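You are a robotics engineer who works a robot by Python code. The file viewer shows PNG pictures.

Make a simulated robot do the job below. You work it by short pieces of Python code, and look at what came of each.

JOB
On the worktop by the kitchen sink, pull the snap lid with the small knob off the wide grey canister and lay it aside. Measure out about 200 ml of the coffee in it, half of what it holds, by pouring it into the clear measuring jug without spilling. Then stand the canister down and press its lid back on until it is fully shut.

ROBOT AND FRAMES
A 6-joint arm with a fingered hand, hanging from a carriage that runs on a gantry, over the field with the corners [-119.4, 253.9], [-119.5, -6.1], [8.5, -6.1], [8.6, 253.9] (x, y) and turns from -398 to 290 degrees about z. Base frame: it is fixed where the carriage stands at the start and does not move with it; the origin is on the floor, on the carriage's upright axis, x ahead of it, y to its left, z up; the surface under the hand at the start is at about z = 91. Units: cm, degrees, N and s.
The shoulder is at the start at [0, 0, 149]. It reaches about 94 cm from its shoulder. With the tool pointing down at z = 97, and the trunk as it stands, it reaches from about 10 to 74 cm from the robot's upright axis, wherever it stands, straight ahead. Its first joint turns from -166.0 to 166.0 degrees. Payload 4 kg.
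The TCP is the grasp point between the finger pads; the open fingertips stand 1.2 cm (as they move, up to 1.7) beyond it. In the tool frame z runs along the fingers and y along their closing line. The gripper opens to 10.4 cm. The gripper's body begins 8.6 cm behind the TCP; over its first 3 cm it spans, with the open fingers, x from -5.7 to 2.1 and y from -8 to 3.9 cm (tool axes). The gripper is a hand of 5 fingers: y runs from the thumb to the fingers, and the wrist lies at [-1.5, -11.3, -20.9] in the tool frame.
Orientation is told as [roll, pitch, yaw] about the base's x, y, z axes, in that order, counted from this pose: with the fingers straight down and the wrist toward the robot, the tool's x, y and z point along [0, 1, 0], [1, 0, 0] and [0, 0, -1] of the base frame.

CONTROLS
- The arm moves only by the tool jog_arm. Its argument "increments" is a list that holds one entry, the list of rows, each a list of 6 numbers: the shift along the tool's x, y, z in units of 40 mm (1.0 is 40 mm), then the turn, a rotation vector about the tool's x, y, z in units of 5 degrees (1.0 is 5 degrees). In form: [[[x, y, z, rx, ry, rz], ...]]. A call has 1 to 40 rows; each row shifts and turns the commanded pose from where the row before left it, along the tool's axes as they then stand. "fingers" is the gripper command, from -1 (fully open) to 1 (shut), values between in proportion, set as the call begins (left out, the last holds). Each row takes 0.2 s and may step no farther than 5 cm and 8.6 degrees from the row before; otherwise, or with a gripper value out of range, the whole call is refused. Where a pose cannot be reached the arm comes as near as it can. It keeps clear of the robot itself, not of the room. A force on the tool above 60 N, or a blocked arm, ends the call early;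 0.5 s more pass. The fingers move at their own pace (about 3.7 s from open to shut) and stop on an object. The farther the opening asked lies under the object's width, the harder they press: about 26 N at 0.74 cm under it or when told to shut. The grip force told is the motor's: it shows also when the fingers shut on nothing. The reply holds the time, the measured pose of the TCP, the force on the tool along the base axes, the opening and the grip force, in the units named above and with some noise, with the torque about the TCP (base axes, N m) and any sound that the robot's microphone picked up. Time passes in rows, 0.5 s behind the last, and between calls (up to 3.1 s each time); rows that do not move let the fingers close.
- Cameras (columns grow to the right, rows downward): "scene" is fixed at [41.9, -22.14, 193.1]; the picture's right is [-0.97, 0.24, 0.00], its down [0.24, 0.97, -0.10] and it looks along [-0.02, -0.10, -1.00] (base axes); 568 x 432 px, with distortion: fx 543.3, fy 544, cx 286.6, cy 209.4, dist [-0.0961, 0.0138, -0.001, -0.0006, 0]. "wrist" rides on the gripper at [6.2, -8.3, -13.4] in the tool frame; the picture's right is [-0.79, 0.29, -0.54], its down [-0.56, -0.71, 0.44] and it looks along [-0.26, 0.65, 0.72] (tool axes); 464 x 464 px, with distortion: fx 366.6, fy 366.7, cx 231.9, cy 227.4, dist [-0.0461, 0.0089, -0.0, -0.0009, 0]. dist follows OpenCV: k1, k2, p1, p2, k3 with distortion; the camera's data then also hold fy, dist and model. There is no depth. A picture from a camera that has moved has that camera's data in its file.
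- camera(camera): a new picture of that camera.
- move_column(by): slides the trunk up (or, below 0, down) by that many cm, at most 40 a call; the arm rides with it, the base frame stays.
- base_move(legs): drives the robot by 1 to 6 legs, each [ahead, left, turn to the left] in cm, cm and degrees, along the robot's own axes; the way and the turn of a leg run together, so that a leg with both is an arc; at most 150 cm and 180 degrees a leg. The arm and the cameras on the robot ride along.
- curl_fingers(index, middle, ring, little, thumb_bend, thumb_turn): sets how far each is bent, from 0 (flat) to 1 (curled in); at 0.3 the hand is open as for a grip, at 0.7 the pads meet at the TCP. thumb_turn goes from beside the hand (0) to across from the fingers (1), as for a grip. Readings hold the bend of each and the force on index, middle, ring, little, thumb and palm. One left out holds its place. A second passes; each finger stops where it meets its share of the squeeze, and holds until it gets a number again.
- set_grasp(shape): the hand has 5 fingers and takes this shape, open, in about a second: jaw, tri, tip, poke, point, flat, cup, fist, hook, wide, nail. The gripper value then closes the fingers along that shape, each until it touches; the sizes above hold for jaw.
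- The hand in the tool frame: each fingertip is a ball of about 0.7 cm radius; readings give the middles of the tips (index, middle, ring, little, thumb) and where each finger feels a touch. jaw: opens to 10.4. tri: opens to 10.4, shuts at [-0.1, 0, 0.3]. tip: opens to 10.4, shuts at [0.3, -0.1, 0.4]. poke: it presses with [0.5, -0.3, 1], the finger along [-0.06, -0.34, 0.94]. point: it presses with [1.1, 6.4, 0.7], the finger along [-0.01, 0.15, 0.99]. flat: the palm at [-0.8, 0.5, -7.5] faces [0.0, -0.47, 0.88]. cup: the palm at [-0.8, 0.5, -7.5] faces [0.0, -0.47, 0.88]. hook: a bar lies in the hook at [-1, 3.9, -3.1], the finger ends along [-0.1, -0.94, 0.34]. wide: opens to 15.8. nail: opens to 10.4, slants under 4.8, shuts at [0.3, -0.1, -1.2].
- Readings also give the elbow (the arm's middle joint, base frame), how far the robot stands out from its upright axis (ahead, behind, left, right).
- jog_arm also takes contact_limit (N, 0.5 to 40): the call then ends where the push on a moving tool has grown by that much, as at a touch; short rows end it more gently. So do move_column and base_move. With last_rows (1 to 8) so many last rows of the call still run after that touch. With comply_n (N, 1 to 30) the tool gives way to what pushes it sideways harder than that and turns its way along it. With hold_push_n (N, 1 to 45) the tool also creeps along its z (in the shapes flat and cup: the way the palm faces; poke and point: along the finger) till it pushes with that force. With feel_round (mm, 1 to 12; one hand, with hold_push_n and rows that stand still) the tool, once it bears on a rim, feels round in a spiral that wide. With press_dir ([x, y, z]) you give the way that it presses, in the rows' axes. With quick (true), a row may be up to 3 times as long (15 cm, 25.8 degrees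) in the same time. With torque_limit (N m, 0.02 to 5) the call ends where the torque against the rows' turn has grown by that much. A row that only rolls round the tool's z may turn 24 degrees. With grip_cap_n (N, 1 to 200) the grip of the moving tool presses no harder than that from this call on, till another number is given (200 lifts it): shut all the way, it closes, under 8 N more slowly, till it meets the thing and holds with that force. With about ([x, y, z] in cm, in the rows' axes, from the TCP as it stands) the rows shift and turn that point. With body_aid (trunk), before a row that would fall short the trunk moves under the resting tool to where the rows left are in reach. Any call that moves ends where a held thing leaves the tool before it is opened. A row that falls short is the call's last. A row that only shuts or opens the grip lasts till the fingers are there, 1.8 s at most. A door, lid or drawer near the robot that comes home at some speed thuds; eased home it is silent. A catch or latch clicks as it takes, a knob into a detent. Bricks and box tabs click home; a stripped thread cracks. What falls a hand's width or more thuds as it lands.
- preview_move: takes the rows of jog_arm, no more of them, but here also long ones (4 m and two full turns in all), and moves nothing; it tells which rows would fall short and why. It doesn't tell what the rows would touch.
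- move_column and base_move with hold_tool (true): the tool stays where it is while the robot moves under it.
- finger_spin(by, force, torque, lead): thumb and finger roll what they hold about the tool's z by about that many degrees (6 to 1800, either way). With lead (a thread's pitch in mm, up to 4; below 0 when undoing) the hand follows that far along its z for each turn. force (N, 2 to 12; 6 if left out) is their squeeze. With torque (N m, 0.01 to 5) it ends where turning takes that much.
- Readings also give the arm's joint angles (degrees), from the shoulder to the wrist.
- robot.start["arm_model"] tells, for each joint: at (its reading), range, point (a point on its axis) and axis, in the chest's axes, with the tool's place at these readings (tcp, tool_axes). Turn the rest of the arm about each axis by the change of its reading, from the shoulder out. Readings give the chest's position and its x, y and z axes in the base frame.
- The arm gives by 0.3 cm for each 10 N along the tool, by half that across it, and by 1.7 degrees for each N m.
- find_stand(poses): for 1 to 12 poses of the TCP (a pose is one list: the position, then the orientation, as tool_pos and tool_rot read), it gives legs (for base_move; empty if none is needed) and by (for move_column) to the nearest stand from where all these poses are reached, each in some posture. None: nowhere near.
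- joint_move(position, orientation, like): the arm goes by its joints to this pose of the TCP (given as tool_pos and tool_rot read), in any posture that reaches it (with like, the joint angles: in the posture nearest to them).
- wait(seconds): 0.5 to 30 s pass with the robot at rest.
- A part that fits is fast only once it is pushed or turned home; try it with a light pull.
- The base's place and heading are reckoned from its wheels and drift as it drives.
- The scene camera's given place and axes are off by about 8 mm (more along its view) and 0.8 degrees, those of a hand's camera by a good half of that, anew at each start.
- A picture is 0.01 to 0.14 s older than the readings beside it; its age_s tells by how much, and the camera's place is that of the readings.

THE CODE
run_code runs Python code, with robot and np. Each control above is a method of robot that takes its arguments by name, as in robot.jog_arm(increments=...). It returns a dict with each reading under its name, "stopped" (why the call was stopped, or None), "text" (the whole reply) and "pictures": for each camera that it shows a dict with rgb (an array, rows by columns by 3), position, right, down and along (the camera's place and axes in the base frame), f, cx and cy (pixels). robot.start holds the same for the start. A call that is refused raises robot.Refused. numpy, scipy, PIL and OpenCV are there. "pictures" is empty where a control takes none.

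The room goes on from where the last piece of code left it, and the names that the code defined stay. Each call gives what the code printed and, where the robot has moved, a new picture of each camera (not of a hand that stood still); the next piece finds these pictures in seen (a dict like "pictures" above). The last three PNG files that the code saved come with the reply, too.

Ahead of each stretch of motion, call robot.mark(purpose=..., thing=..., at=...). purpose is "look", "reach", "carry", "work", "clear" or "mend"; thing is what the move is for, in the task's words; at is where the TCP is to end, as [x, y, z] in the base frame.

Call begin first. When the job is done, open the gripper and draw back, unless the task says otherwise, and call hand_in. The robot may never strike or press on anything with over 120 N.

Request:
begin()

```text
The code runs in /workdir/runs/start0.
time: 0.0
tool_pos: [41.84, -23.46, 98.01]
tool_rot: [0.0, 0.0, 0.0]
contact_force: [1.4, 0.7, -0.3]
wrist_torque: [0.03, 0.04, 0.01]
width: 10.37
grip_force: 0.1
shape: jaw
bend: [0.3, 0.3, 0.3, 0.3, 0.3, 0.98]
finger forces: [0.0, 0.0, 0.0, 0.1, 0.0, 0.0]
fingertips: [[1.15, 5.78, 0.29], [-1.01, 5.89, 0.43], [-3.09, 5.96, 0.03], [-5.49, 5.44, -1.75], [0.05, -5.86, 0.25]]
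joint angles: [50.6, 14.4, 0.0, 95.8, -79.9, -61.8, 34.4]
elbow: [8.38, -10.0, 113.68]
trunk travel left (down, up): [-52.1, 7.7]
robot x, y, heading: [0.37, -0.26, 0.5]
stands out: [49.5, 10.0, 10.0, 35.0]
chest position: [-0.05, 0.05, 148.91]
chest axes: [[1.0, 0.0, 0.0], [0.0, 1.0, 0.0], [0.0, 0.0, 1.0]]
at 0 s; pictures: scene, wrist
```

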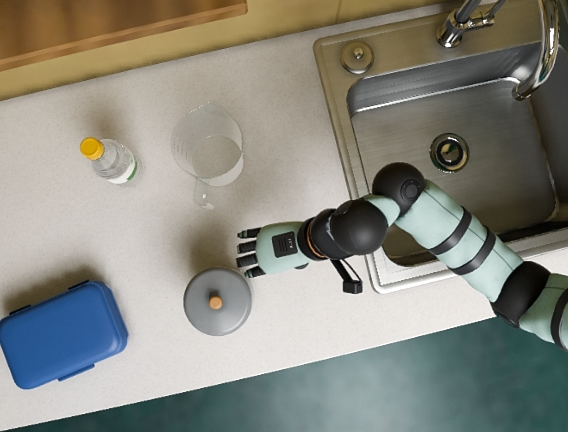

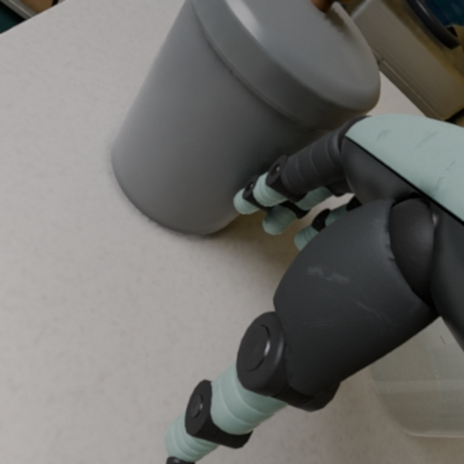

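```python
import json
s=robot.start
for k,v in s.items():
    if k!='pictures': print(k, v)
for c,p in s['pictures'].items():
    print(c,{k:v for k,v in p.items() if k!='rgb'})
from PIL import Image
im=Image.fromarray(s['pictures']['scene']['rgb'])
im.resize((568*2,432*2),Image.LANCZOS).save('s0.png')
im.crop((140,80,320,360)).resize((900,1400),Image.LANCZOS).save('s0c.png')
Image.fromarray(s['pictures']['wrist']['rgb']).resize((928,928),Image.LANCZOS).save('w0.png')
```

```text
stopped None
text time: 0.0
tool_pos: [41.84, -23.46, 98.01]
tool_rot: [0.0, 0.0, 0.0]
contact_force: [1.4, 0.7, -0.3]
wrist_torque: [0.03, 0.04, 0.01]
width: 10.37
grip_force: 0.1
shape: jaw
bend: [0.3, 0.3, 0.3, 0.3, 0.3, 0.98]
finger forces: [0.0, 0.0, 0.0, 0.1, 0.0, 0.0]
fingertips: [[1.15, 5.78, 0.29], [-1.01, 5.89, 0.43], [-3.09, 5.96, 0.03], [-5.49, 5.44, -1.75], [0.05, -5.86, 0.25]]
joint angles: [50.6, 14.4, 0.0, 95.8, -79.9, -61.8, 34.4]
elbow: [8.38, -10.0, 113.68]
trunk travel left (down, up): [-52.1, 7.7]
robot x, y, heading: [0.37, -0.26, 0.5]
stands out: [49.5, 10.0, 10.0, 35.0]
chest position: [-0.05, 0.05, 148.91]
chest axes: [[1.0, 0.0, 0.0], [0.0, 1.0, 0.0], [0.0, 0.0, 1.0]]
time 0.0
tool_pos [41.84, -23.46, 98.01]
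tool_rot [0.0, 0.0, 0.0]
contact_force [1.4, 0.7, -0.3]
wrist_torque [0.03, 0.04, 0.01]
width 10.37
grip_force 0.1
shape jaw
bend [0.3, 0.3, 0.3, 0.3, 0.3, 0.98]
finger forces [0.0, 0.0, 0.0, 0.1, 0.0, 0.0]
fingertips [[1.15, 5.78, 0.29], [-1.01, 5.89, 0.43], [-3.09, 5.96, 0.03], [-5.49, 5.44, -1.75], [0.05, -5.86, 0.25]]
joint angles [50.6, 14.4, 0.0, 95.8, -79.9, -61.8, 34.4]
elbow [8.38, -10.0, 113.68]
trunk travel left (down, up) [-52.1, 7.7]
robot x, y, heading [0.37, -0.26, 0.5]
stands out [49.5, 10.0, 10.0, 35.0]
chest position [-0.05, 0.05, 148.91]
chest axes [[1.0, 0.0, 0.0], [0.0, 1.0, 0.0], [0.0, 0.0, 1.0]]
arm_model {'at': [50.56, 14.45, 0.0, 95.76, -79.87, -61.83, 34.4], 'range': [[-164.0, 164.0], [-66.0, 124.0], [0.0, 0.0], [2.0, 147.0], [-84.0, 84.0], [-115.0, 115.0], [-172.0, 172.0]], 'point': [[0.0, 0.0, 10.28], [0.0, 0.0, 0.0], [1.79, -2.17, -10.92], [8.27, -10.05, -35.46], [23.75, -28.88, -30.49], [30.51, -24.98, -30.02], [34.72, -24.99, -35.61]], 'axis': [[0.0, 0.0, -1.0], [-0.7723, -0.6352, 0.0], [0.0, 0.0, 0.0], [-0.7723, -0.6352, 0.0], [0.2194, -0.2667, -0.9385], [0.4511, -0.8252, 0.34], [0.6018, -0.0001, -0.7986]], 'slides': [False, False, False, False, False, False, False], 'tcp': [41.86, -23.49, -50.94], 'tool_axes': [[0.0001, 1.0, 0.0], [1.0, -0.0001, 0.0], [0.0, 0.0, -1.0]]}
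scene {'position': array([ 41.9 , -22.14, 193.1 ]), 'right': array([-0.971 ,  0.2389,  0.    ]), 'down': array([ 0.2378,  0.9664, -0.0979]), 'along': array([-0.0234, -0.0951, -0.9952]), 'f': 543.3, 'cx': 286.6, 'cy': 209.4, 'fy': 544.0, 'dist': array([-0.0961,  0.0138, -0.001 , -0.0006,  0.    ]), 'model': 'radial', 'age_s': 0.077}
wrist {'position': array([ 33.53, -17.42, 111.53]), 'right': array([ 0.2873, -0.7893,  0.5426]), 'down': array([-0.706 , -0.5574, -0.4369]), 'along': array([ 0.6473, -0.2576, -0.7174]), 'f': 366.6, 'cx': 231.9, 'cy': 227.4, 'fy': 366.7, 'dist': array([-0.0461,  0.0089, -0.    , -0.0009,  0.    ]), 'model': 'radial', 'age_s': 0.035}
at 0 s; pictures: s0.png, s0c.png, w0.png
```

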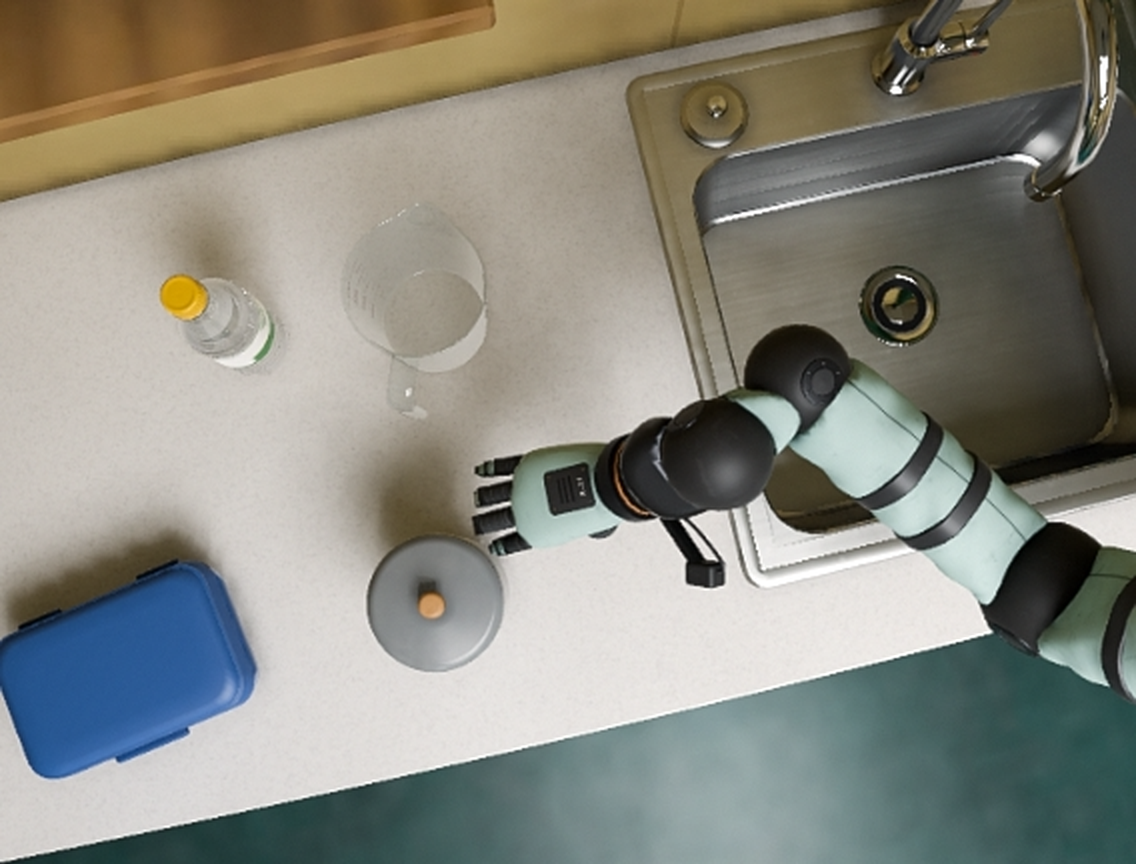

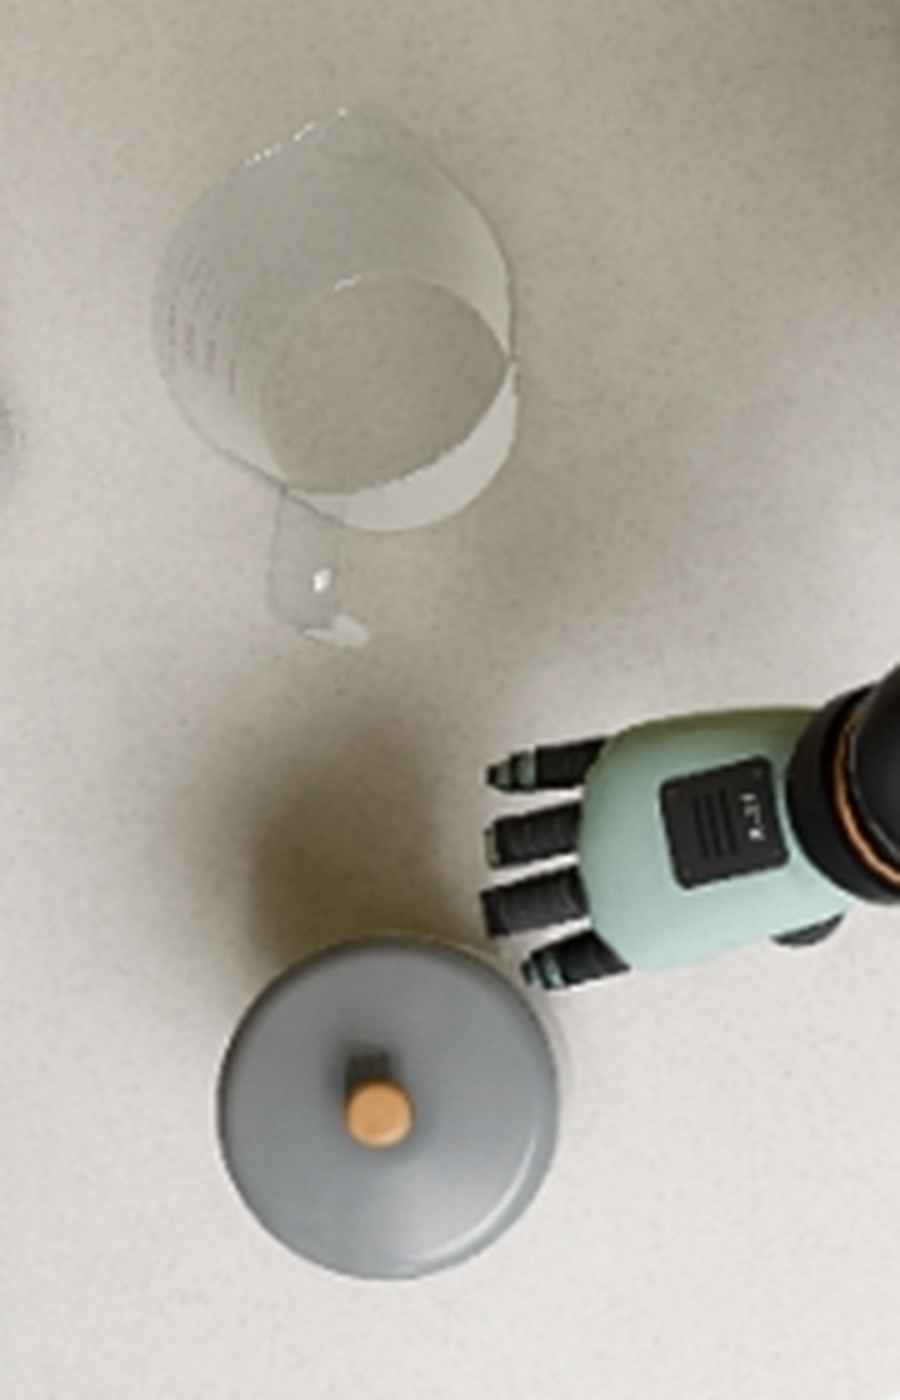

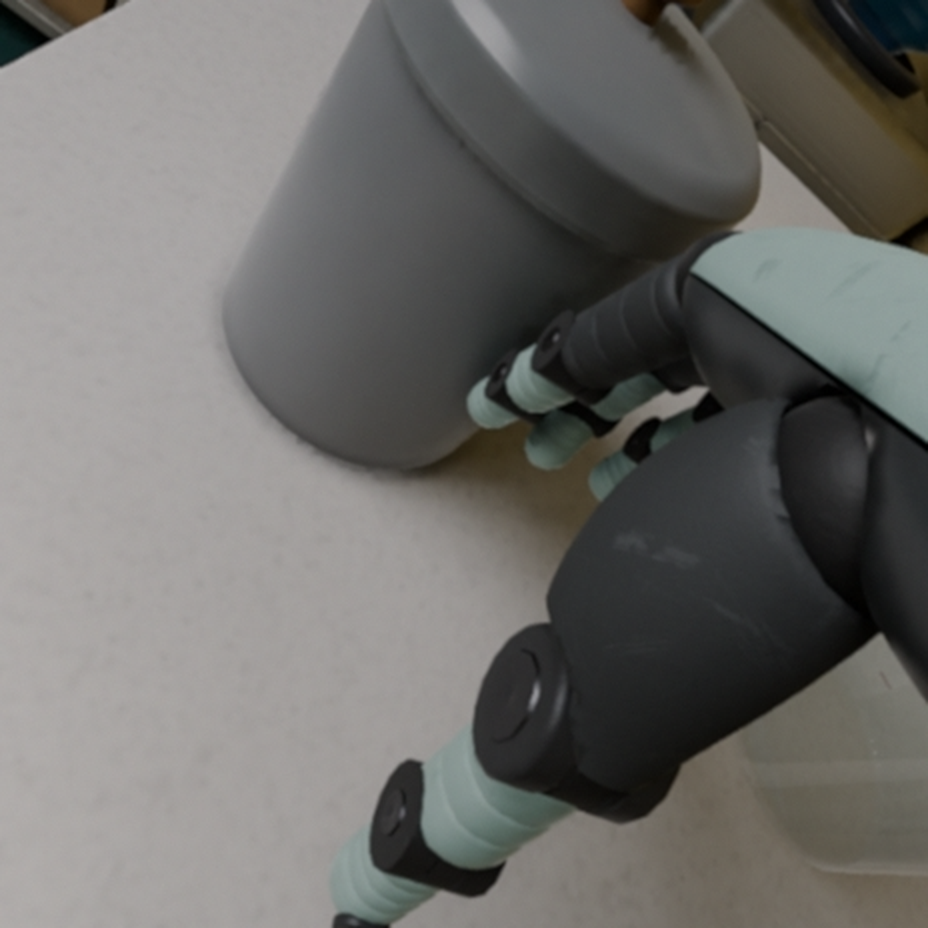

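```python
import cv2
from scipy.spatial.transform import Rotation as Rot
from PIL import ImageDraw
def K(p): return np.array([[p['f'],0,p['cx']],[0,p['fy'],p['cy']],[0,0,1.]])
def Rc(p): return np.array([p['right'],p['down'],p['along']]).T
def ray(p,uv):
    uv=np.array(uv,float).reshape(-1,1,2)
    n=cv2.undistortPoints(uv,K(p),np.array(p['dist'])).reshape(-1,2)
    d=np.c_[n,np.ones(len(n))]@Rc(p).T
    return d/np.linalg.norm(d,axis=1,keepdims=True)
def onz(p,uv,z):
    d=ray(p,uv); t=(z-p['position'][2])/d[:,2]
    return p['position']+d*t[:,None]
def proj(p,P):
    P=np.array(P,float).reshape(-1,3)
    Q=(P-p['position'])@Rc(p)
    uv,_=cv2.projectPoints(Q.reshape(-1,1,3),np.zeros(3),np.zeros(3),K(p),np.array(p['dist']))
    return uv.reshape(-1,2)
def avgpic(cam,n=6):
    ps=[robot.camera(camera=cam)['pictures'][cam] for i in range(n)]
    p=dict(ps[-1]); p['rgb']=np.mean([q['rgb'].astype(float) for q in ps],0).round().astype(np.uint8)
    for k in ['position','right','down','along']:
        p[k]=np.mean([q[k] for q in ps],0)
    return p
S0=avgpic('scene'); W0=avgpic('wrist')
def crop(p,box,sc,name,pts=None,gain=None):
    a=p['rgb'] if isinstance(p,dict) else p
    if gain is not None:
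        a=np.clip((a.astype(float)-gain[0])*255/(gain[1]-gain[0]),0,255).astype(np.uint8)
    im=Image.fromarray(a).crop(box).resize((int((box[2]-box[0])*sc),int((box[3]-box[1])*sc)),Image.BICUBIC)
    if pts is not None:
        d=ImageDraw.Draw(im)
        cols=['red','lime','blue','yellow','magenta','cyan','orange','white']
        for i,ps in enumerate(pts):
            for u,v in ps:
                x=(u+0.5-box[0])*sc;y=(v+0.5-box[1])*sc
                d.ellipse([x-1.5,y-1.5,x+1.5,y+1.5],fill=cols[i%8])
    im.save(name)
crop(S0,(170,255,270,345),10,'a.png')
crop(S0,(155,90,265,220),8,'b.png',gain=(110,220))
crop(W0,(90,0,400,250),3.5,'c.png',gain=(0,190))
print(onz(S0,[[215.5,302]],107), onz(S0,[[183.5,301],[251.5,301]],105))
print(W0['position'],s['pictures']['wrist']['position'])
print(robot.camera(camera='scene')['text'])
```

```text
[[ 54.22970771 -18.83805262 107.        ]] [[ 59.51549968 -20.12787358 105.        ]
 [ 48.84107275 -17.5485403  105.        ]]
[ 33.53 -17.42 111.53] [ 33.53 -17.42 111.53]
taken
at 0 s; pictures: a.png, b.png, c.png
```

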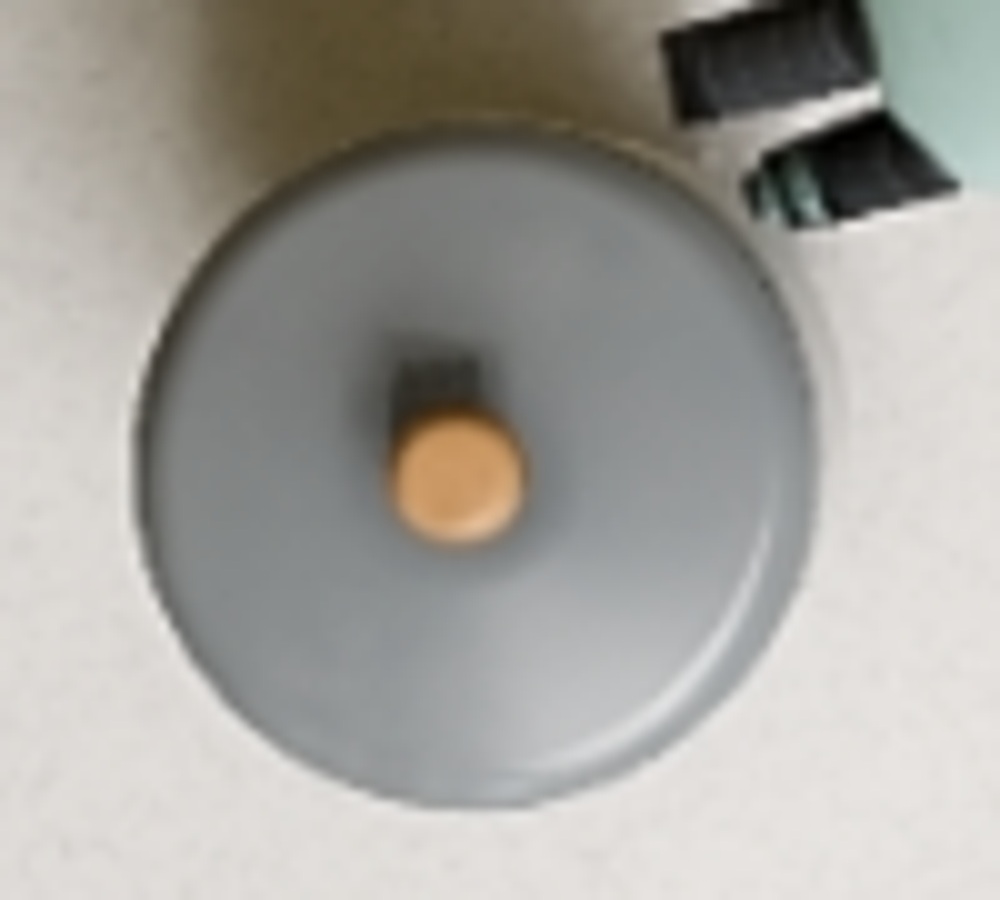

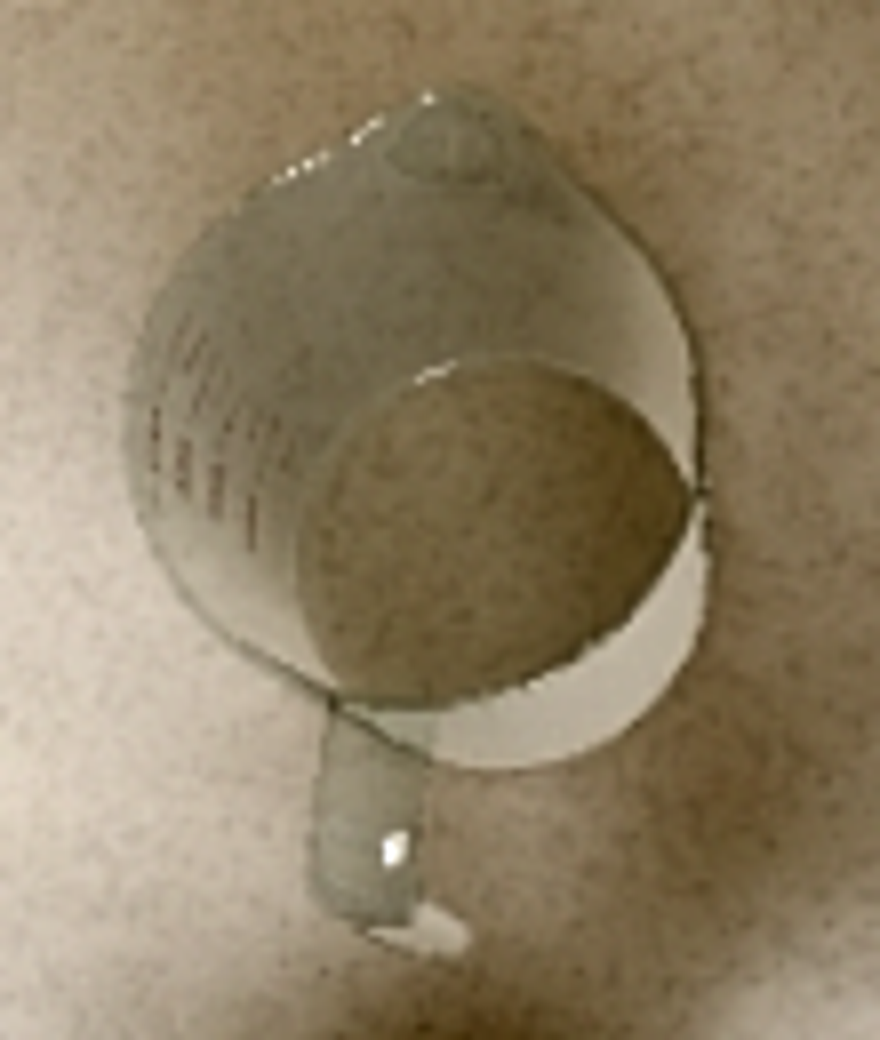

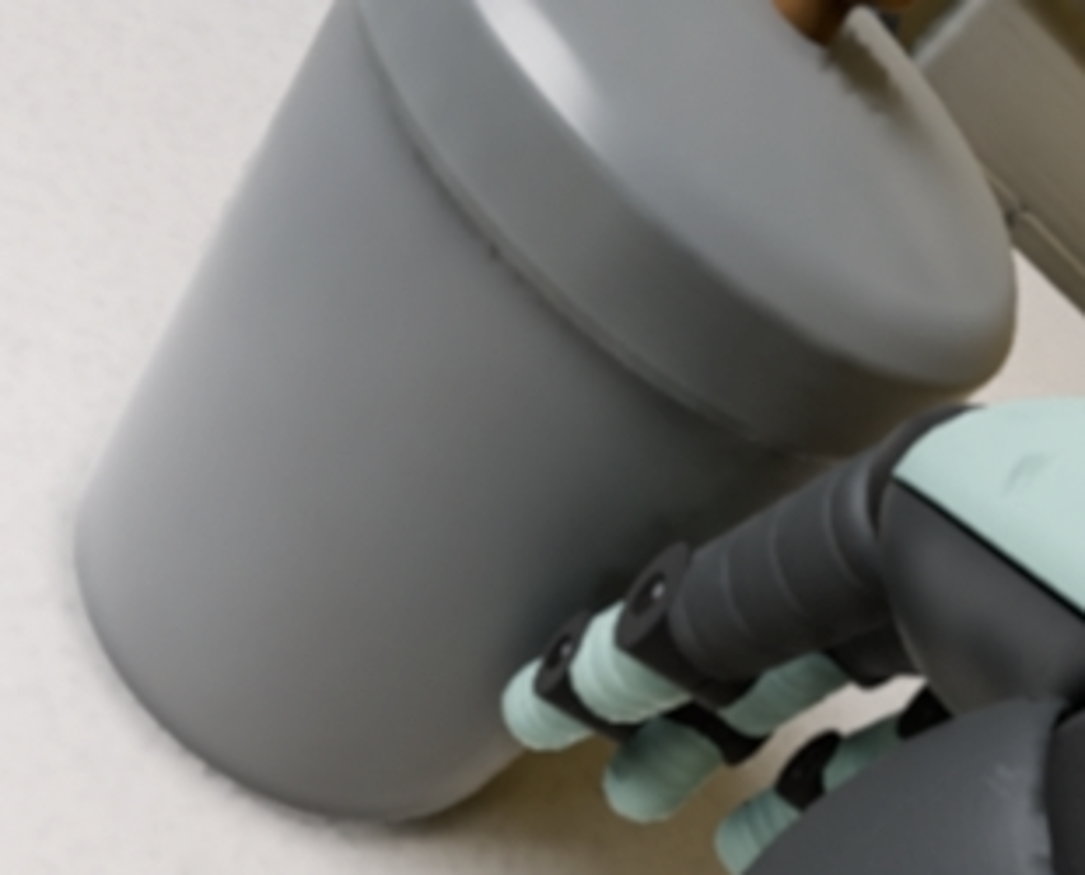

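```python
from scipy.optimize import least_squares
def c2p(pts,box,sc): return np.array(pts,float)/sc+np.array(box[:2])-0.5
def fitc(P):
    A=np.c_[2*P[:,0],2*P[:,1],np.ones(len(P))]; b=(P[:,:2]**2).sum(1)
    x=np.linalg.lstsq(A,b,rcond=None)[0]; r=np.sqrt(x[2]+x[0]**2+x[1]**2)
    return np.round([x[0],x[1],r,np.std(np.linalg.norm(P[:,:2]-x[:2],axis=1))],2)
def circ(x,y,z,r,n=72):
    a=np.linspace(0,2*np.pi,n,endpoint=False); return np.c_[x+r*np.cos(a),y+r*np.sin(a),np.full(n,z)]
bw=(90,0);
bot=c2p([(77,560),(90,620),(130,690),(200,758),(280,800),(370,820),(430,812)],bw,3.5)
for z in (90.5,91,91.5): print('bot',z,fitc(onz(W0,bot,z)))
lidlow=c2p([(358,10),(385,90),(430,170),(495,252),(580,330),(670,395),(760,445),(820,460)],bw,3.5)
for z in (102,103,104,105): print('lidlow',z,fitc(onz(W0,lidlow,z)))
lid=c2p([(135,460),(170,305),(290,172),(480,120),(650,165),(775,290),(820,460),(780,630),(660,755),(490,808),(300,755),(180,630)],(170,255),10)
for z in (103,104,105,106): print('lid',z,fitc(onz(S0,lid,z)))
jb=c2p([(297,560),(330,440),(420,375),(510,355),(620,392),(690,480),(708,580),(680,680),(600,748),(500,770),(420,755),(330,680)],(155,90),8)
for z in (91,91.5): print('jugbot',z,fitc(onz(S0,jb,z)))
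jt=c2p([(123,420),(150,300),(220,215),(640,245),(690,330),(703,430),(680,550),(610,640),(500,695),(400,710),(300,685),(210,625),(145,530)],(155,90),8)
for z in (101,103,104,105,106,107,109): print('jugtop',z,fitc(onz(S0,jt,z)))
# canister left silhouette
sl=c2p([(335,5),(270,125),(205,250),(140,380),(85,500)],bw,3.5)
d=ray(W0,sl); print(np.degrees(np.arctan2(d[:,1],d[:,0])))
print(proj(W0,[[41.84+5.78,-23.46+1.15,98.01-0.29],[41.84+5.89,-23.46-1.01,98.01-0.43]]))
print(c2p([(545,705),(650,775)],bw,3.5))
```

```text
bot 90.5 [ 5.431e+01 -1.918e+01  5.520e+00  2.000e-02]
bot 91 [ 5.381e+01 -1.914e+01  5.390e+00  2.000e-02]
bot 91.5 [ 5.332e+01 -1.910e+01  5.260e+00  2.000e-02]
lidlow 102 [ 5.656e+01 -1.942e+01  6.200e+00  4.000e-02]
lidlow 103 [ 5.415e+01 -1.921e+01  5.550e+00  3.000e-02]
lidlow 104 [ 5.173e+01 -1.900e+01  4.900e+00  3.000e-02]
lidlow 105 [ 4.931e+01 -1.879e+01  4.250e+00  2.000e-02]
lid 103 [ 5.448e+01 -1.883e+01  5.650e+00  3.000e-02]
lid 104 [ 5.434e+01 -1.887e+01  5.590e+00  3.000e-02]
lid 105 [ 5.420e+01 -1.891e+01  5.530e+00  3.000e-02]
lid 106 [ 5.406e+01 -1.894e+01  5.470e+00  3.000e-02]
jugbot 91 [ 50.09 -44.28   5.01   0.07]
jugbot 91.5 [ 50.05 -44.17   4.98   0.07]
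jugtop 101 [ 50.43 -45.59   6.31   0.08]
jugtop 103 [ 50.24 -45.08   6.17   0.08]
jugtop 104 [ 50.15 -44.83   6.1    0.07]
jugtop 105 [ 50.06 -44.57   6.04   0.07]
jugtop 106 [ 49.97 -44.32   5.97   0.07]
jugtop 107 [ 49.87 -44.06   5.9    0.07]
jugtop 109 [ 49.69 -43.55   5.76   0.07]
[10.4655886  10.54303137 10.54626041 10.45649583 10.12443425]
[[239.38597252 205.92641572]
 [268.0702359  227.38648546]]
[[245.21428571 200.92857143]
 [275.21428571 220.92857143]]
at 0 s; pictures: none, as the robot has not moved
```

```python
np.set_printoptions(suppress=True,precision=2,linewidth=150)
print('front edge',onz(S0,[[0,431],[250,373],[490,317]],91))
print('wall',onz(S0,[[0,101],[200,52],[380,11]],91))
print('sink corners',onz(S0,[[313,40],[375,294]],91))
print('box',onz(S0,[[100,281],[128,340],[22,389],[0,322]],96))
print('bottle base',onz(S0,[[120,165]],91),'cap',onz(S0,[[91,148]],108))
print('tap',onz(S0,[[449,36]],92),onz(S0,[[519,93]],110))
print('jug handle',onz(S0,[[201,205]],103))
AM=s['arm_model']; q0=np.array(AM['at']); PT=np.array(AM['point']); AX=np.array(AM['axis']); RG=np.array(AM['range'])
R0=np.array([[0,1,0],[1,0,0],[0,0,-1.]]).T
def rpy2R(rpy): return Rot.from_euler('xyz',rpy,degrees=True).as_matrix()@R0
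def R2rpy(R): return Rot.from_matrix(R@R0.T).as_euler('xyz',degrees=True)
def fk(q,pts=False):
    R=np.eye(3); t=np.zeros(3); out=[]
    for i in range(7):
        out.append(R@PT[i]+t)
        if i==2: continue
        Ri=Rot.from_rotvec(AX[i]/np.linalg.norm(AX[i])*np.radians(q[i]-q0[i])).as_matrix()
        t=R@(PT[i]-Ri@PT[i])+t; R=R@Ri
    p=R@np.array(AM['tcp'])+t; Rt=R@np.array(AM['tool_axes']).T
    return (p,Rt,np.array(out)) if pts else (p,Rt)
idx=[0,1,3,4,5,6]
def ik(p,R,qi,chest=np.array([0,0,148.93]),lim=True):
    def f(x):
        q=np.zeros(7); q[idx]=x; a,b=fk(q)
        return np.r_[a+chest-p,30*Rot.from_matrix(b@R.T).as_rotvec()]
    x0=np.clip(np.array(qi)[idx],RG[idx,0]+.01,RG[idx,1]-.01)
    r=least_squares(f,x0,bounds=(RG[idx,0],RG[idx,1])) if lim else least_squares(f,np.array(qi)[idx])
    q=np.zeros(7); q[idx]=r.x
    return q,np.linalg.norm(r.fun)
def Rz(a): return Rot.from_euler('z',a,degrees=True).as_matrix()
def Rax(ax,a): return Rot.from_rotvec(np.array(ax)/np.linalg.norm(ax)*np.radians(a)).as_matrix()
for P in [(54.2,-19,107),(54.2,-19,114),(42,-23,112),(38,-33,95),(65,-33,95),(38,-14,95)]:
    for yaw in (-60,-40,-20,0,20):
        q,e=ik(np.array(P),Rz(yaw)@R0,q0,lim=False); print(P,yaw,q,round(e,2))
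```

```text
front edge [[102.29  -3.89  91.  ]
 [ 53.34  -3.99  91.  ]
 [  7.11  -2.93  91.  ]]
wall [[ 89.6  -66.44  91.  ]
 [ 48.59 -66.06  91.  ]
 [ 11.98 -65.91  91.  ]]
sink corners [[ 26.47 -63.1   91.  ]
 [ 27.24 -12.53  91.  ]]
box [[ 75.23 -26.88  96.  ]
 [ 72.57 -15.51  96.  ]
 [ 93.55 -11.27  96.  ]
 [ 95.02 -23.89  96.  ]]
bottle base [[ 68.53 -47.84  91.  ]] cap [[ 68.15 -47.45 108.  ]]
tap [[  0.31 -57.39  92.  ]] [[ -0.8  -39.36 110.  ]]
jug handle [[ 53.5  -34.88 103.  ]]
(54.2, -19, 107) -60 [  21.07   35.78    0.     81.18  -98.31 -112.47  131.82] 0.0
(54.2, -19, 107) -40 [  23.33   39.88    0.     77.01 -131.56 -103.34  145.79] 0.0
(54.2, -19, 107) -20 [ 25.58  20.89   0.    99.66 -27.99 -82.84  23.35] 0.0
(54.2, -19, 107) 0 [ 34.96  31.3    0.    87.85 -83.1  -69.68  53.47] 0.0
(54.2, -19, 107) 20 [ 37.79  37.97   0.    75.85 -93.26 -59.33  42.05] 0.0
(54.2, -19, 114) -60 [  20.43   34.14    0.     96.12  -67.09 -114.59   98.49] 0.0
(54.2, -19, 114) -40 [  24.15   29.89    0.    102.45  -56.25 -101.4    68.5 ] 0.0
(54.2, -19, 114) -20 [  27.32   45.47    0.     86.48 -139.58  -83.22  133.93] 0.0
(54.2, -19, 114) 0 [  34.28   42.45    0.     88.18 -112.82  -68.43   85.79] 0.0
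(54.2, -19, 114) 20 [  37.24   46.03    0.     78.75 -110.37  -57.33   62.67] 0.0
(42, -23, 112) -60 [  31.11   16.71    0.    120.28  -52.33 -111.55   74.09] 0.0
(42, -23, 112) -40 [ 32.9   12.03   0.   123.59 -25.93 -99.79  31.29] 0.0
(42, -23, 112) -20 [  39.37   34.19    0.    113.59 -151.84  -64.99  138.45] 0.0
(42, -23, 112) 0 [  47.25   33.73    0.    108.87 -131.15  -54.07   96.36] 0.0
(42, -23, 112) 20 [  49.98   37.12    0.     98.99 -127.42  -44.6    71.99] 0.0
(38, -33, 95) -60 [ 29.54   7.54   0.    96.69  44.84 -64.37 -16.72] 0.0
(38, -33, 95) -40 [ 44.98   4.57   0.    99.4   -7.65 -66.88   3.06] 0.0
(38, -33, 95) -20 [ 57.51  10.88   0.    92.64 -52.85 -62.63  18.02] 0.0
(38, -33, 95) 0 [ 62.34  19.76   0.    80.68 -76.28 -56.72  17.  ] 0.0
(38, -33, 95) 20 [ 63.46  29.39   0.    64.43 -88.54 -53.27   6.34] 0.0
(65, -33, 95) -60 [ 19.3   57.15   0.    10.57  27.43 -33.68  18.17] 1.18
(65, -33, 95) -40 [ 24.37  50.13   0.    25.21  12.01 -38.75   5.02] 0.0
(65, -33, 95) -20 [ 30.55  52.18   0.    21.06  -7.87 -36.44  -3.76] 0.0
(65, -33, 95) 0 [ 35.23  57.19   0.    11.09 -23.26 -32.81 -15.89] 1.77
(65, -33, 95) 20 [ 37.98  58.63   0.     9.35 -34.96 -35.44 -27.86] 4.72
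(38, -14, 95) -60 [  21.95    8.67    0.    100.94 -115.68 -114.31  149.83] 0.0
(38, -14, 95) -40 [  24.04   10.98    0.    100.59 -145.89 -107.17  159.96] 0.0
(38, -14, 95) -20 [ 25.66 -10.3    0.   115.15  -9.   -67.72   3.82] 0.0
(38, -14, 95) 0 [ 43.67  -1.95   0.   109.36 -66.98 -63.16  27.22] 0.0
(38, -14, 95) 20 [ 48.03   7.68   0.    99.92 -92.74 -56.03  30.11] 0.0
at 0 s; pictures: none, as the robot has not moved
```

```python
AXn=np.array([a/np.linalg.norm(a) if np.linalg.norm(a)>0 else a for a in AX])
def rod(a,th):
    Kx=np.array([[0,-a[2],a[1]],[a[2],0,-a[0]],[-a[1],a[0],0]]); return np.eye(3)+np.sin(th)*Kx+(1-np.cos(th))*Kx@Kx
TCP0=np.array(AM['tcp']); TA0=np.array(AM['tool_axes']).T
def fkj(q):
    R=np.eye(3); t=np.zeros(3); ps=[];ax=[]
    for i in idx:
        ps.append(R@PT[i]+t); ax.append(R@AXn[i])
        Ri=rod(AXn[i],np.radians(q[i]-q0[i])); t=R@(PT[i]-Ri@PT[i])+t; R=R@Ri
    p=R@TCP0+t; ps=np.array(ps); ax=np.array(ax)
    return p,R@TA0,np.r_[np.cross(ax,p-ps).T,30*ax.T],ps
def ik(p,R,qi,chest=(0,0,148.93),it=60):
    q=np.array(qi,float); p=np.array(p,float)-np.array(chest)
    for k in range(it):
        a,b,J,_=fkj(q); e=np.r_[p-a,30*Rot.from_matrix(R@b.T).as_rotvec()]
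        if np.linalg.norm(e)<0.01: break
        dq=np.linalg.solve(J.T@J+0.3*np.eye(6),J.T@e); dq*=min(1,0.3/np.abs(dq).max())
        q[idx]=np.clip(q[idx]+np.degrees(dq),RG[idx,0],RG[idx,1])
    return q,np.linalg.norm(e),np.linalg.svd(J)[1][-1]
rng=np.random.default_rng(0)
def ikall(p,R,chest,n=14):
    out=[]
    for k in range(n):
        qi=np.array([40,30,0,80,rng.uniform(-84,84),rng.uniform(-115,115),rng.uniform(-172,172)])
        q,e,sv=ik(p,R,qi,chest)
        if e<0.05 and not any(np.abs(q-o[0]).max()<2 for o in out): out.append((q,sv))
    return out
def Rside(az,pitch=0):
    z=np.array([1,0,0.]);x=np.array([0,0,1.]);R=np.c_[x,np.cross(z,x),z]
    return Rz(az)@Rax([0,1,0],pitch)@R
for ch in [(0,0,148.93),(0,0,156),(8,0,156)]:
  print('chest',ch)
  for P in [(54.2,-19,107),(54.2,-19,112)]:
    for yaw in (-30,-20,-10,0):
        print(P,yaw,[(q.round(0).tolist(),round(sv,1)) for q,sv in ikall(P,Rz(yaw)@R0,ch,8)])
for ch in [(0,0,148.93),(0,0,135),(0,0,156)]:
  print('chest',ch)
  for az in (-60,-40,-20,0,20):
    R=Rside(az,0)
    print(az,[(q.round(0).tolist(),round(sv,1)) for q,sv in ikall((55,-19,99),R,ch)])
```

```text
chest (0, 0, 148.93)
(54.2, -19, 107) -30 [([9.0, 27.0, 0.0, 94.0, 73.0, -77.0, -55.0], np.float64(3.0))]
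(54.2, -19, 107) -20 [([25.0, 21.0, 0.0, 100.0, -27.0, -83.0, 23.0], np.float64(0.6))]
(54.2, -19, 107) -10 [([33.0, 28.0, 0.0, 93.0, -73.0, -76.0, 54.0], np.float64(3.5))]
(54.2, -19, 107) 0 [([35.0, 31.0, 0.0, 88.0, -83.0, -70.0, 53.0], np.float64(5.7))]
(54.2, -19, 112) -30 []
(54.2, -19, 112) -20 []
(54.2, -19, 112) -10 []
(54.2, -19, 112) 0 []
chest (0, 0, 156)
(54.2, -19, 107) -30 [([14.0, 18.0, 0.0, 91.0, 31.0, -70.0, -16.0], np.float64(4.1))]
(54.2, -19, 107) -20 [([22.0, 16.0, 0.0, 92.0, -3.0, -72.0, 2.0], np.float64(3.6))]
(54.2, -19, 107) -10 [([29.0, 19.0, 0.0, 90.0, -34.0, -70.0, 17.0], np.float64(4.6))]
(54.2, -19, 107) 0 [([33.0, 23.0, 0.0, 84.0, -53.0, -66.0, 23.0], np.float64(6.4))]
(54.2, -19, 112) -30 [([10.0, 23.0, 0.0, 94.0, 57.0, -76.0, -40.0], np.float64(3.0))]
(54.2, -19, 112) -20 [([22.0, 19.0, 0.0, 98.0, -8.0, -80.0, 6.0], np.float64(1.2))]
(54.2, -19, 112) -10 [([32.0, 24.0, 0.0, 93.0, -58.0, -75.0, 40.0], np.float64(3.5))]
(54.2, -19, 112) 0 [([35.0, 28.0, 0.0, 87.0, -74.0, -69.0, 44.0], np.float64(5.7))]
chest (8, 0, 156)
(54.2, -19, 107) -30 [([16.0, 7.0, 0.0, 106.0, 33.0, -75.0, -21.0], np.float64(2.4))]
(54.2, -19, 107) -20 [([30.0, 6.0, 0.0, 107.0, -24.0, -75.0, 15.0], np.float64(2.3))]
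(54.2, -19, 107) -10 [([38.0, 11.0, 0.0, 102.0, -59.0, -71.0, 35.0], np.float64(3.8))]
(54.2, -19, 107) 0 [([41.0, 16.0, 0.0, 97.0, -76.0, -66.0, 40.0], np.float64(5.5))]
(54.2, -19, 112) -30 []
(54.2, -19, 112) -20 []
(54.2, -19, 112) -10 []
(54.2, -19, 112) 0 []
chest (0, 0, 148.93)
-60 []
-40 []
-20 [([-9.0, 22.0, 0.0, 35.0, 70.0, 13.0, 121.0], np.float64(2.8))]
0 [([6.0, 5.0, 0.0, 65.0, 33.0, 17.0, 101.0], np.float64(7.9))]
20 [([29.0, 3.0, 0.0, 68.0, -13.0, 19.0, 86.0], np.float64(8.8))]
chest (0, 0, 135)
-60 []
-40 []
-20 [([-9.0, 11.0, 0.0, 85.0, 66.0, -2.0, 85.0], np.float64(10.4))]
0 [([6.0, -1.0, 0.0, 98.0, 31.0, -6.0, 86.0], np.float64(10.9))]
20 [([29.0, -2.0, 0.0, 99.0, -12.0, -7.0, 91.0], np.float64(10.5))]
chest (0, 0, 156)
-60 []
-40 []
-20 []
0 [([4.0, 19.0, 0.0, 26.0, 43.0, 37.0, 119.0], np.float64(1.2))]
20 [([30.0, 13.0, 0.0, 40.0, -16.0, 37.0, 80.0], np.float64(4.6))]
at 0 s; pictures: none, as the robot has not moved
```

```python
last=dict(s)
def show(r,keys=('time','stopped','tool_pos','tool_rot','contact_force','wrist_torque','width','grip_force','finger forces','joint angles')):
    global last
    last=r
    print(r['text'])
def cur(): return np.array(last['tool_pos'],float), rpy2R(last['tool_rot'])
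def rows_from(poses,start=None):
    p,R=cur() if start is None else start; rows=[]
    for P,Q in poses:
        rows.append(np.r_[R.T@(np.array(P)-p)/4,np.degrees(Rot.from_matrix(R.T@Q).as_rotvec())/5].tolist()); p,R=np.array(P),Q
    return rows
from scipy.interpolate import PchipInterpolator
from scipy.spatial.transform import Slerp
def path(wps,v=2.5,w=5.0,start=None,ease=True,n=None):
    p,R=cur() if start is None else start
    Ps=[p]+[np.array(a,float) for a,b in wps]; Rs=[R]+[b for a,b in wps]
    L=[max(np.linalg.norm(Ps[i+1]-Ps[i])/v,np.degrees(Rot.from_matrix(Rs[i].T@Rs[i+1]).magnitude())/w,1e-3) for i in range(len(wps))]
    T=np.r_[0,np.cumsum(L)]
    if n is None: n=max(2,int(np.ceil(T[-1]*(1.3 if ease else 1))))
    u=np.arange(1,n+1)/n
    if ease: u=0.45*u+0.55*(3*u**2-2*u**3)
    t=np.clip(u*T[-1],0,T[-1])
    PP=PchipInterpolator(T,np.array(Ps))(t); RR=Slerp(T,Rot.from_matrix(np.array(Rs)))(t).as_matrix()
    return list(zip(PP,RR))
def check(poses,chest=None,qi=None,every=3):
    q=np.array(last['joint angles']) if qi is None else qi; ch=last['chest position'] if chest is None else chest
    for i,(P,Q) in enumerate(poses):
        qn,e,sv=ik(P,Q,q,ch)
        if i%every==0 or e>0.1 or i==len(poses)-1: print(i,np.round(P,1),qn.round(0),'err',round(e,2),'sv',round(sv,1),'dq',np.abs(qn-q).max().round(0))
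        q=qn
    return q
def go(poses,**kw):
    r=robot.jog_arm(increments=[rows_from(poses)],**kw); show(r); return r
Rk=Rz(-7)@R0
ps=path([((41.0,-23.7,101.5),Rk)])
check(ps,every=1)
robot.mark(purpose='reach',thing='knob of the snap lid',at=[54.2,-19.0,106.8])
go(ps)
r=robot.move_column(by=7.5); show(r)
```

```text
0 [ 41.4 -23.6  99.8] [ 51.  15.   0. 100. -84. -64.  43.] err 0.49 sv 5.9 dq 9.0
1 [ 41.  -23.7 101.5] [ 51.  16.   0. 103. -84. -65.  54.] err 4.4 sv 5.2 dq 10.0
time: 0.7
tool_pos: [41.53, -23.65, 99.86]
tool_rot: [0.1, -0.1, -3.8]
contact_force: [0.1, 0.1, 0.2]
wrist_torque: [0.0, -0.01, 0.02]
width: 10.37
grip_force: 0.1
shape: jaw
bend: [0.3, 0.3, 0.3, 0.3, 0.3, 0.98]
finger forces: [0.0, 0.0, 0.0, 0.1, 0.1, 0.0]
fingertips: [[1.15, 5.78, 0.29], [-1.01, 5.89, 0.43], [-3.09, 5.96, 0.03], [-5.49, 5.44, -1.75], [0.05, -5.86, 0.25]]
joint angles: [50.6, 14.8, 0.0, 99.7, -84.2, -63.8, 43.2]
elbow: [8.36, -9.87, 113.68]
out of reach, approached as far as the arm can: row 2 (row 2: joint 4 at its end (1 is at the shoulder); short by 1.9 cm and 3.0 degrees)
joints allow a turn about the tool's z of: [10.0, 0.0]
trunk travel left (down, up): [-52.1, 7.7]
robot x, y, heading: [0.37, -0.26, 0.5]
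stands out: [49.1, 10.0, 10.0, 35.0]
chest position: [-0.05, 0.05, 148.91]
chest axes: [[1.0, 0.0, 0.0], [0.0, 1.0, 0.0], [0.0, 0.0, 1.0]]
time: 2.1
tool_pos: [41.55, -23.54, 107.42]
tool_rot: [0.0, -0.1, -3.8]
contact_force: [-0.2, 0.3, 1.0]
wrist_torque: [0.01, 0.0, 0.0]
width: 10.37
grip_force: 0.0
shape: jaw
bend: [0.3, 0.3, 0.3, 0.3, 0.3, 0.98]
finger forces: [0.1, 0.0, 0.1, 0.0, 0.0, 0.1]
fingertips: [[1.15, 5.78, 0.29], [-1.01, 5.89, 0.43], [-3.09, 5.96, 0.03], [-5.49, 5.44, -1.75], [0.05, -5.86, 0.25]]
joint angles: [50.6, 14.6, 0.0, 99.7, -83.6, -63.8, 42.6]
elbow: [8.25, -10.3, 120.84]
trunk travel left (down, up): [-59.6, 0.2]
robot x, y, heading: [0.37, -0.26, 0.5]
stands out: [49.1, 10.0, 10.0, 34.9]
chest position: [0.0, -0.01, 156.6]
chest axes: [[1.0, 0.0, 0.0], [0.0, 1.0, 0.0], [0.0, 0.0, 1.0]]
at 2 s; pictures: scene, wrist
```

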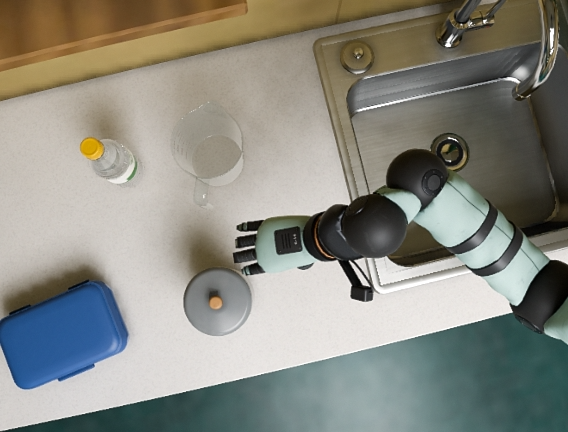

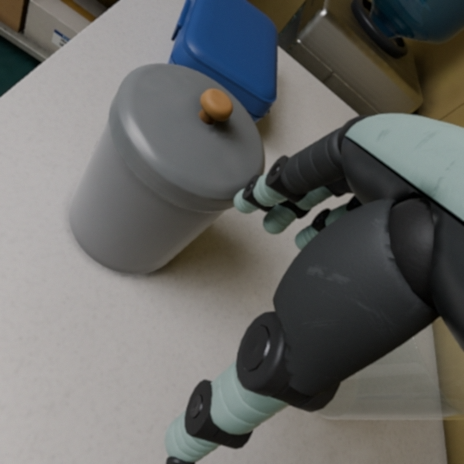

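```python
S1=avgpic('scene'); W1=avgpic('wrist'); L1=dict(last)
crop(W1,(55,50,325,290),4.5,'a.png',gain=(0,200))
crop(W1,(180,75,250,140),14,'b.png',gain=(0,200))
crop(W1,(290,290,464,464),6,'c.png',gain=(40,170))
```

```text
at 2 s; pictures: a.png, b.png, c.png
```

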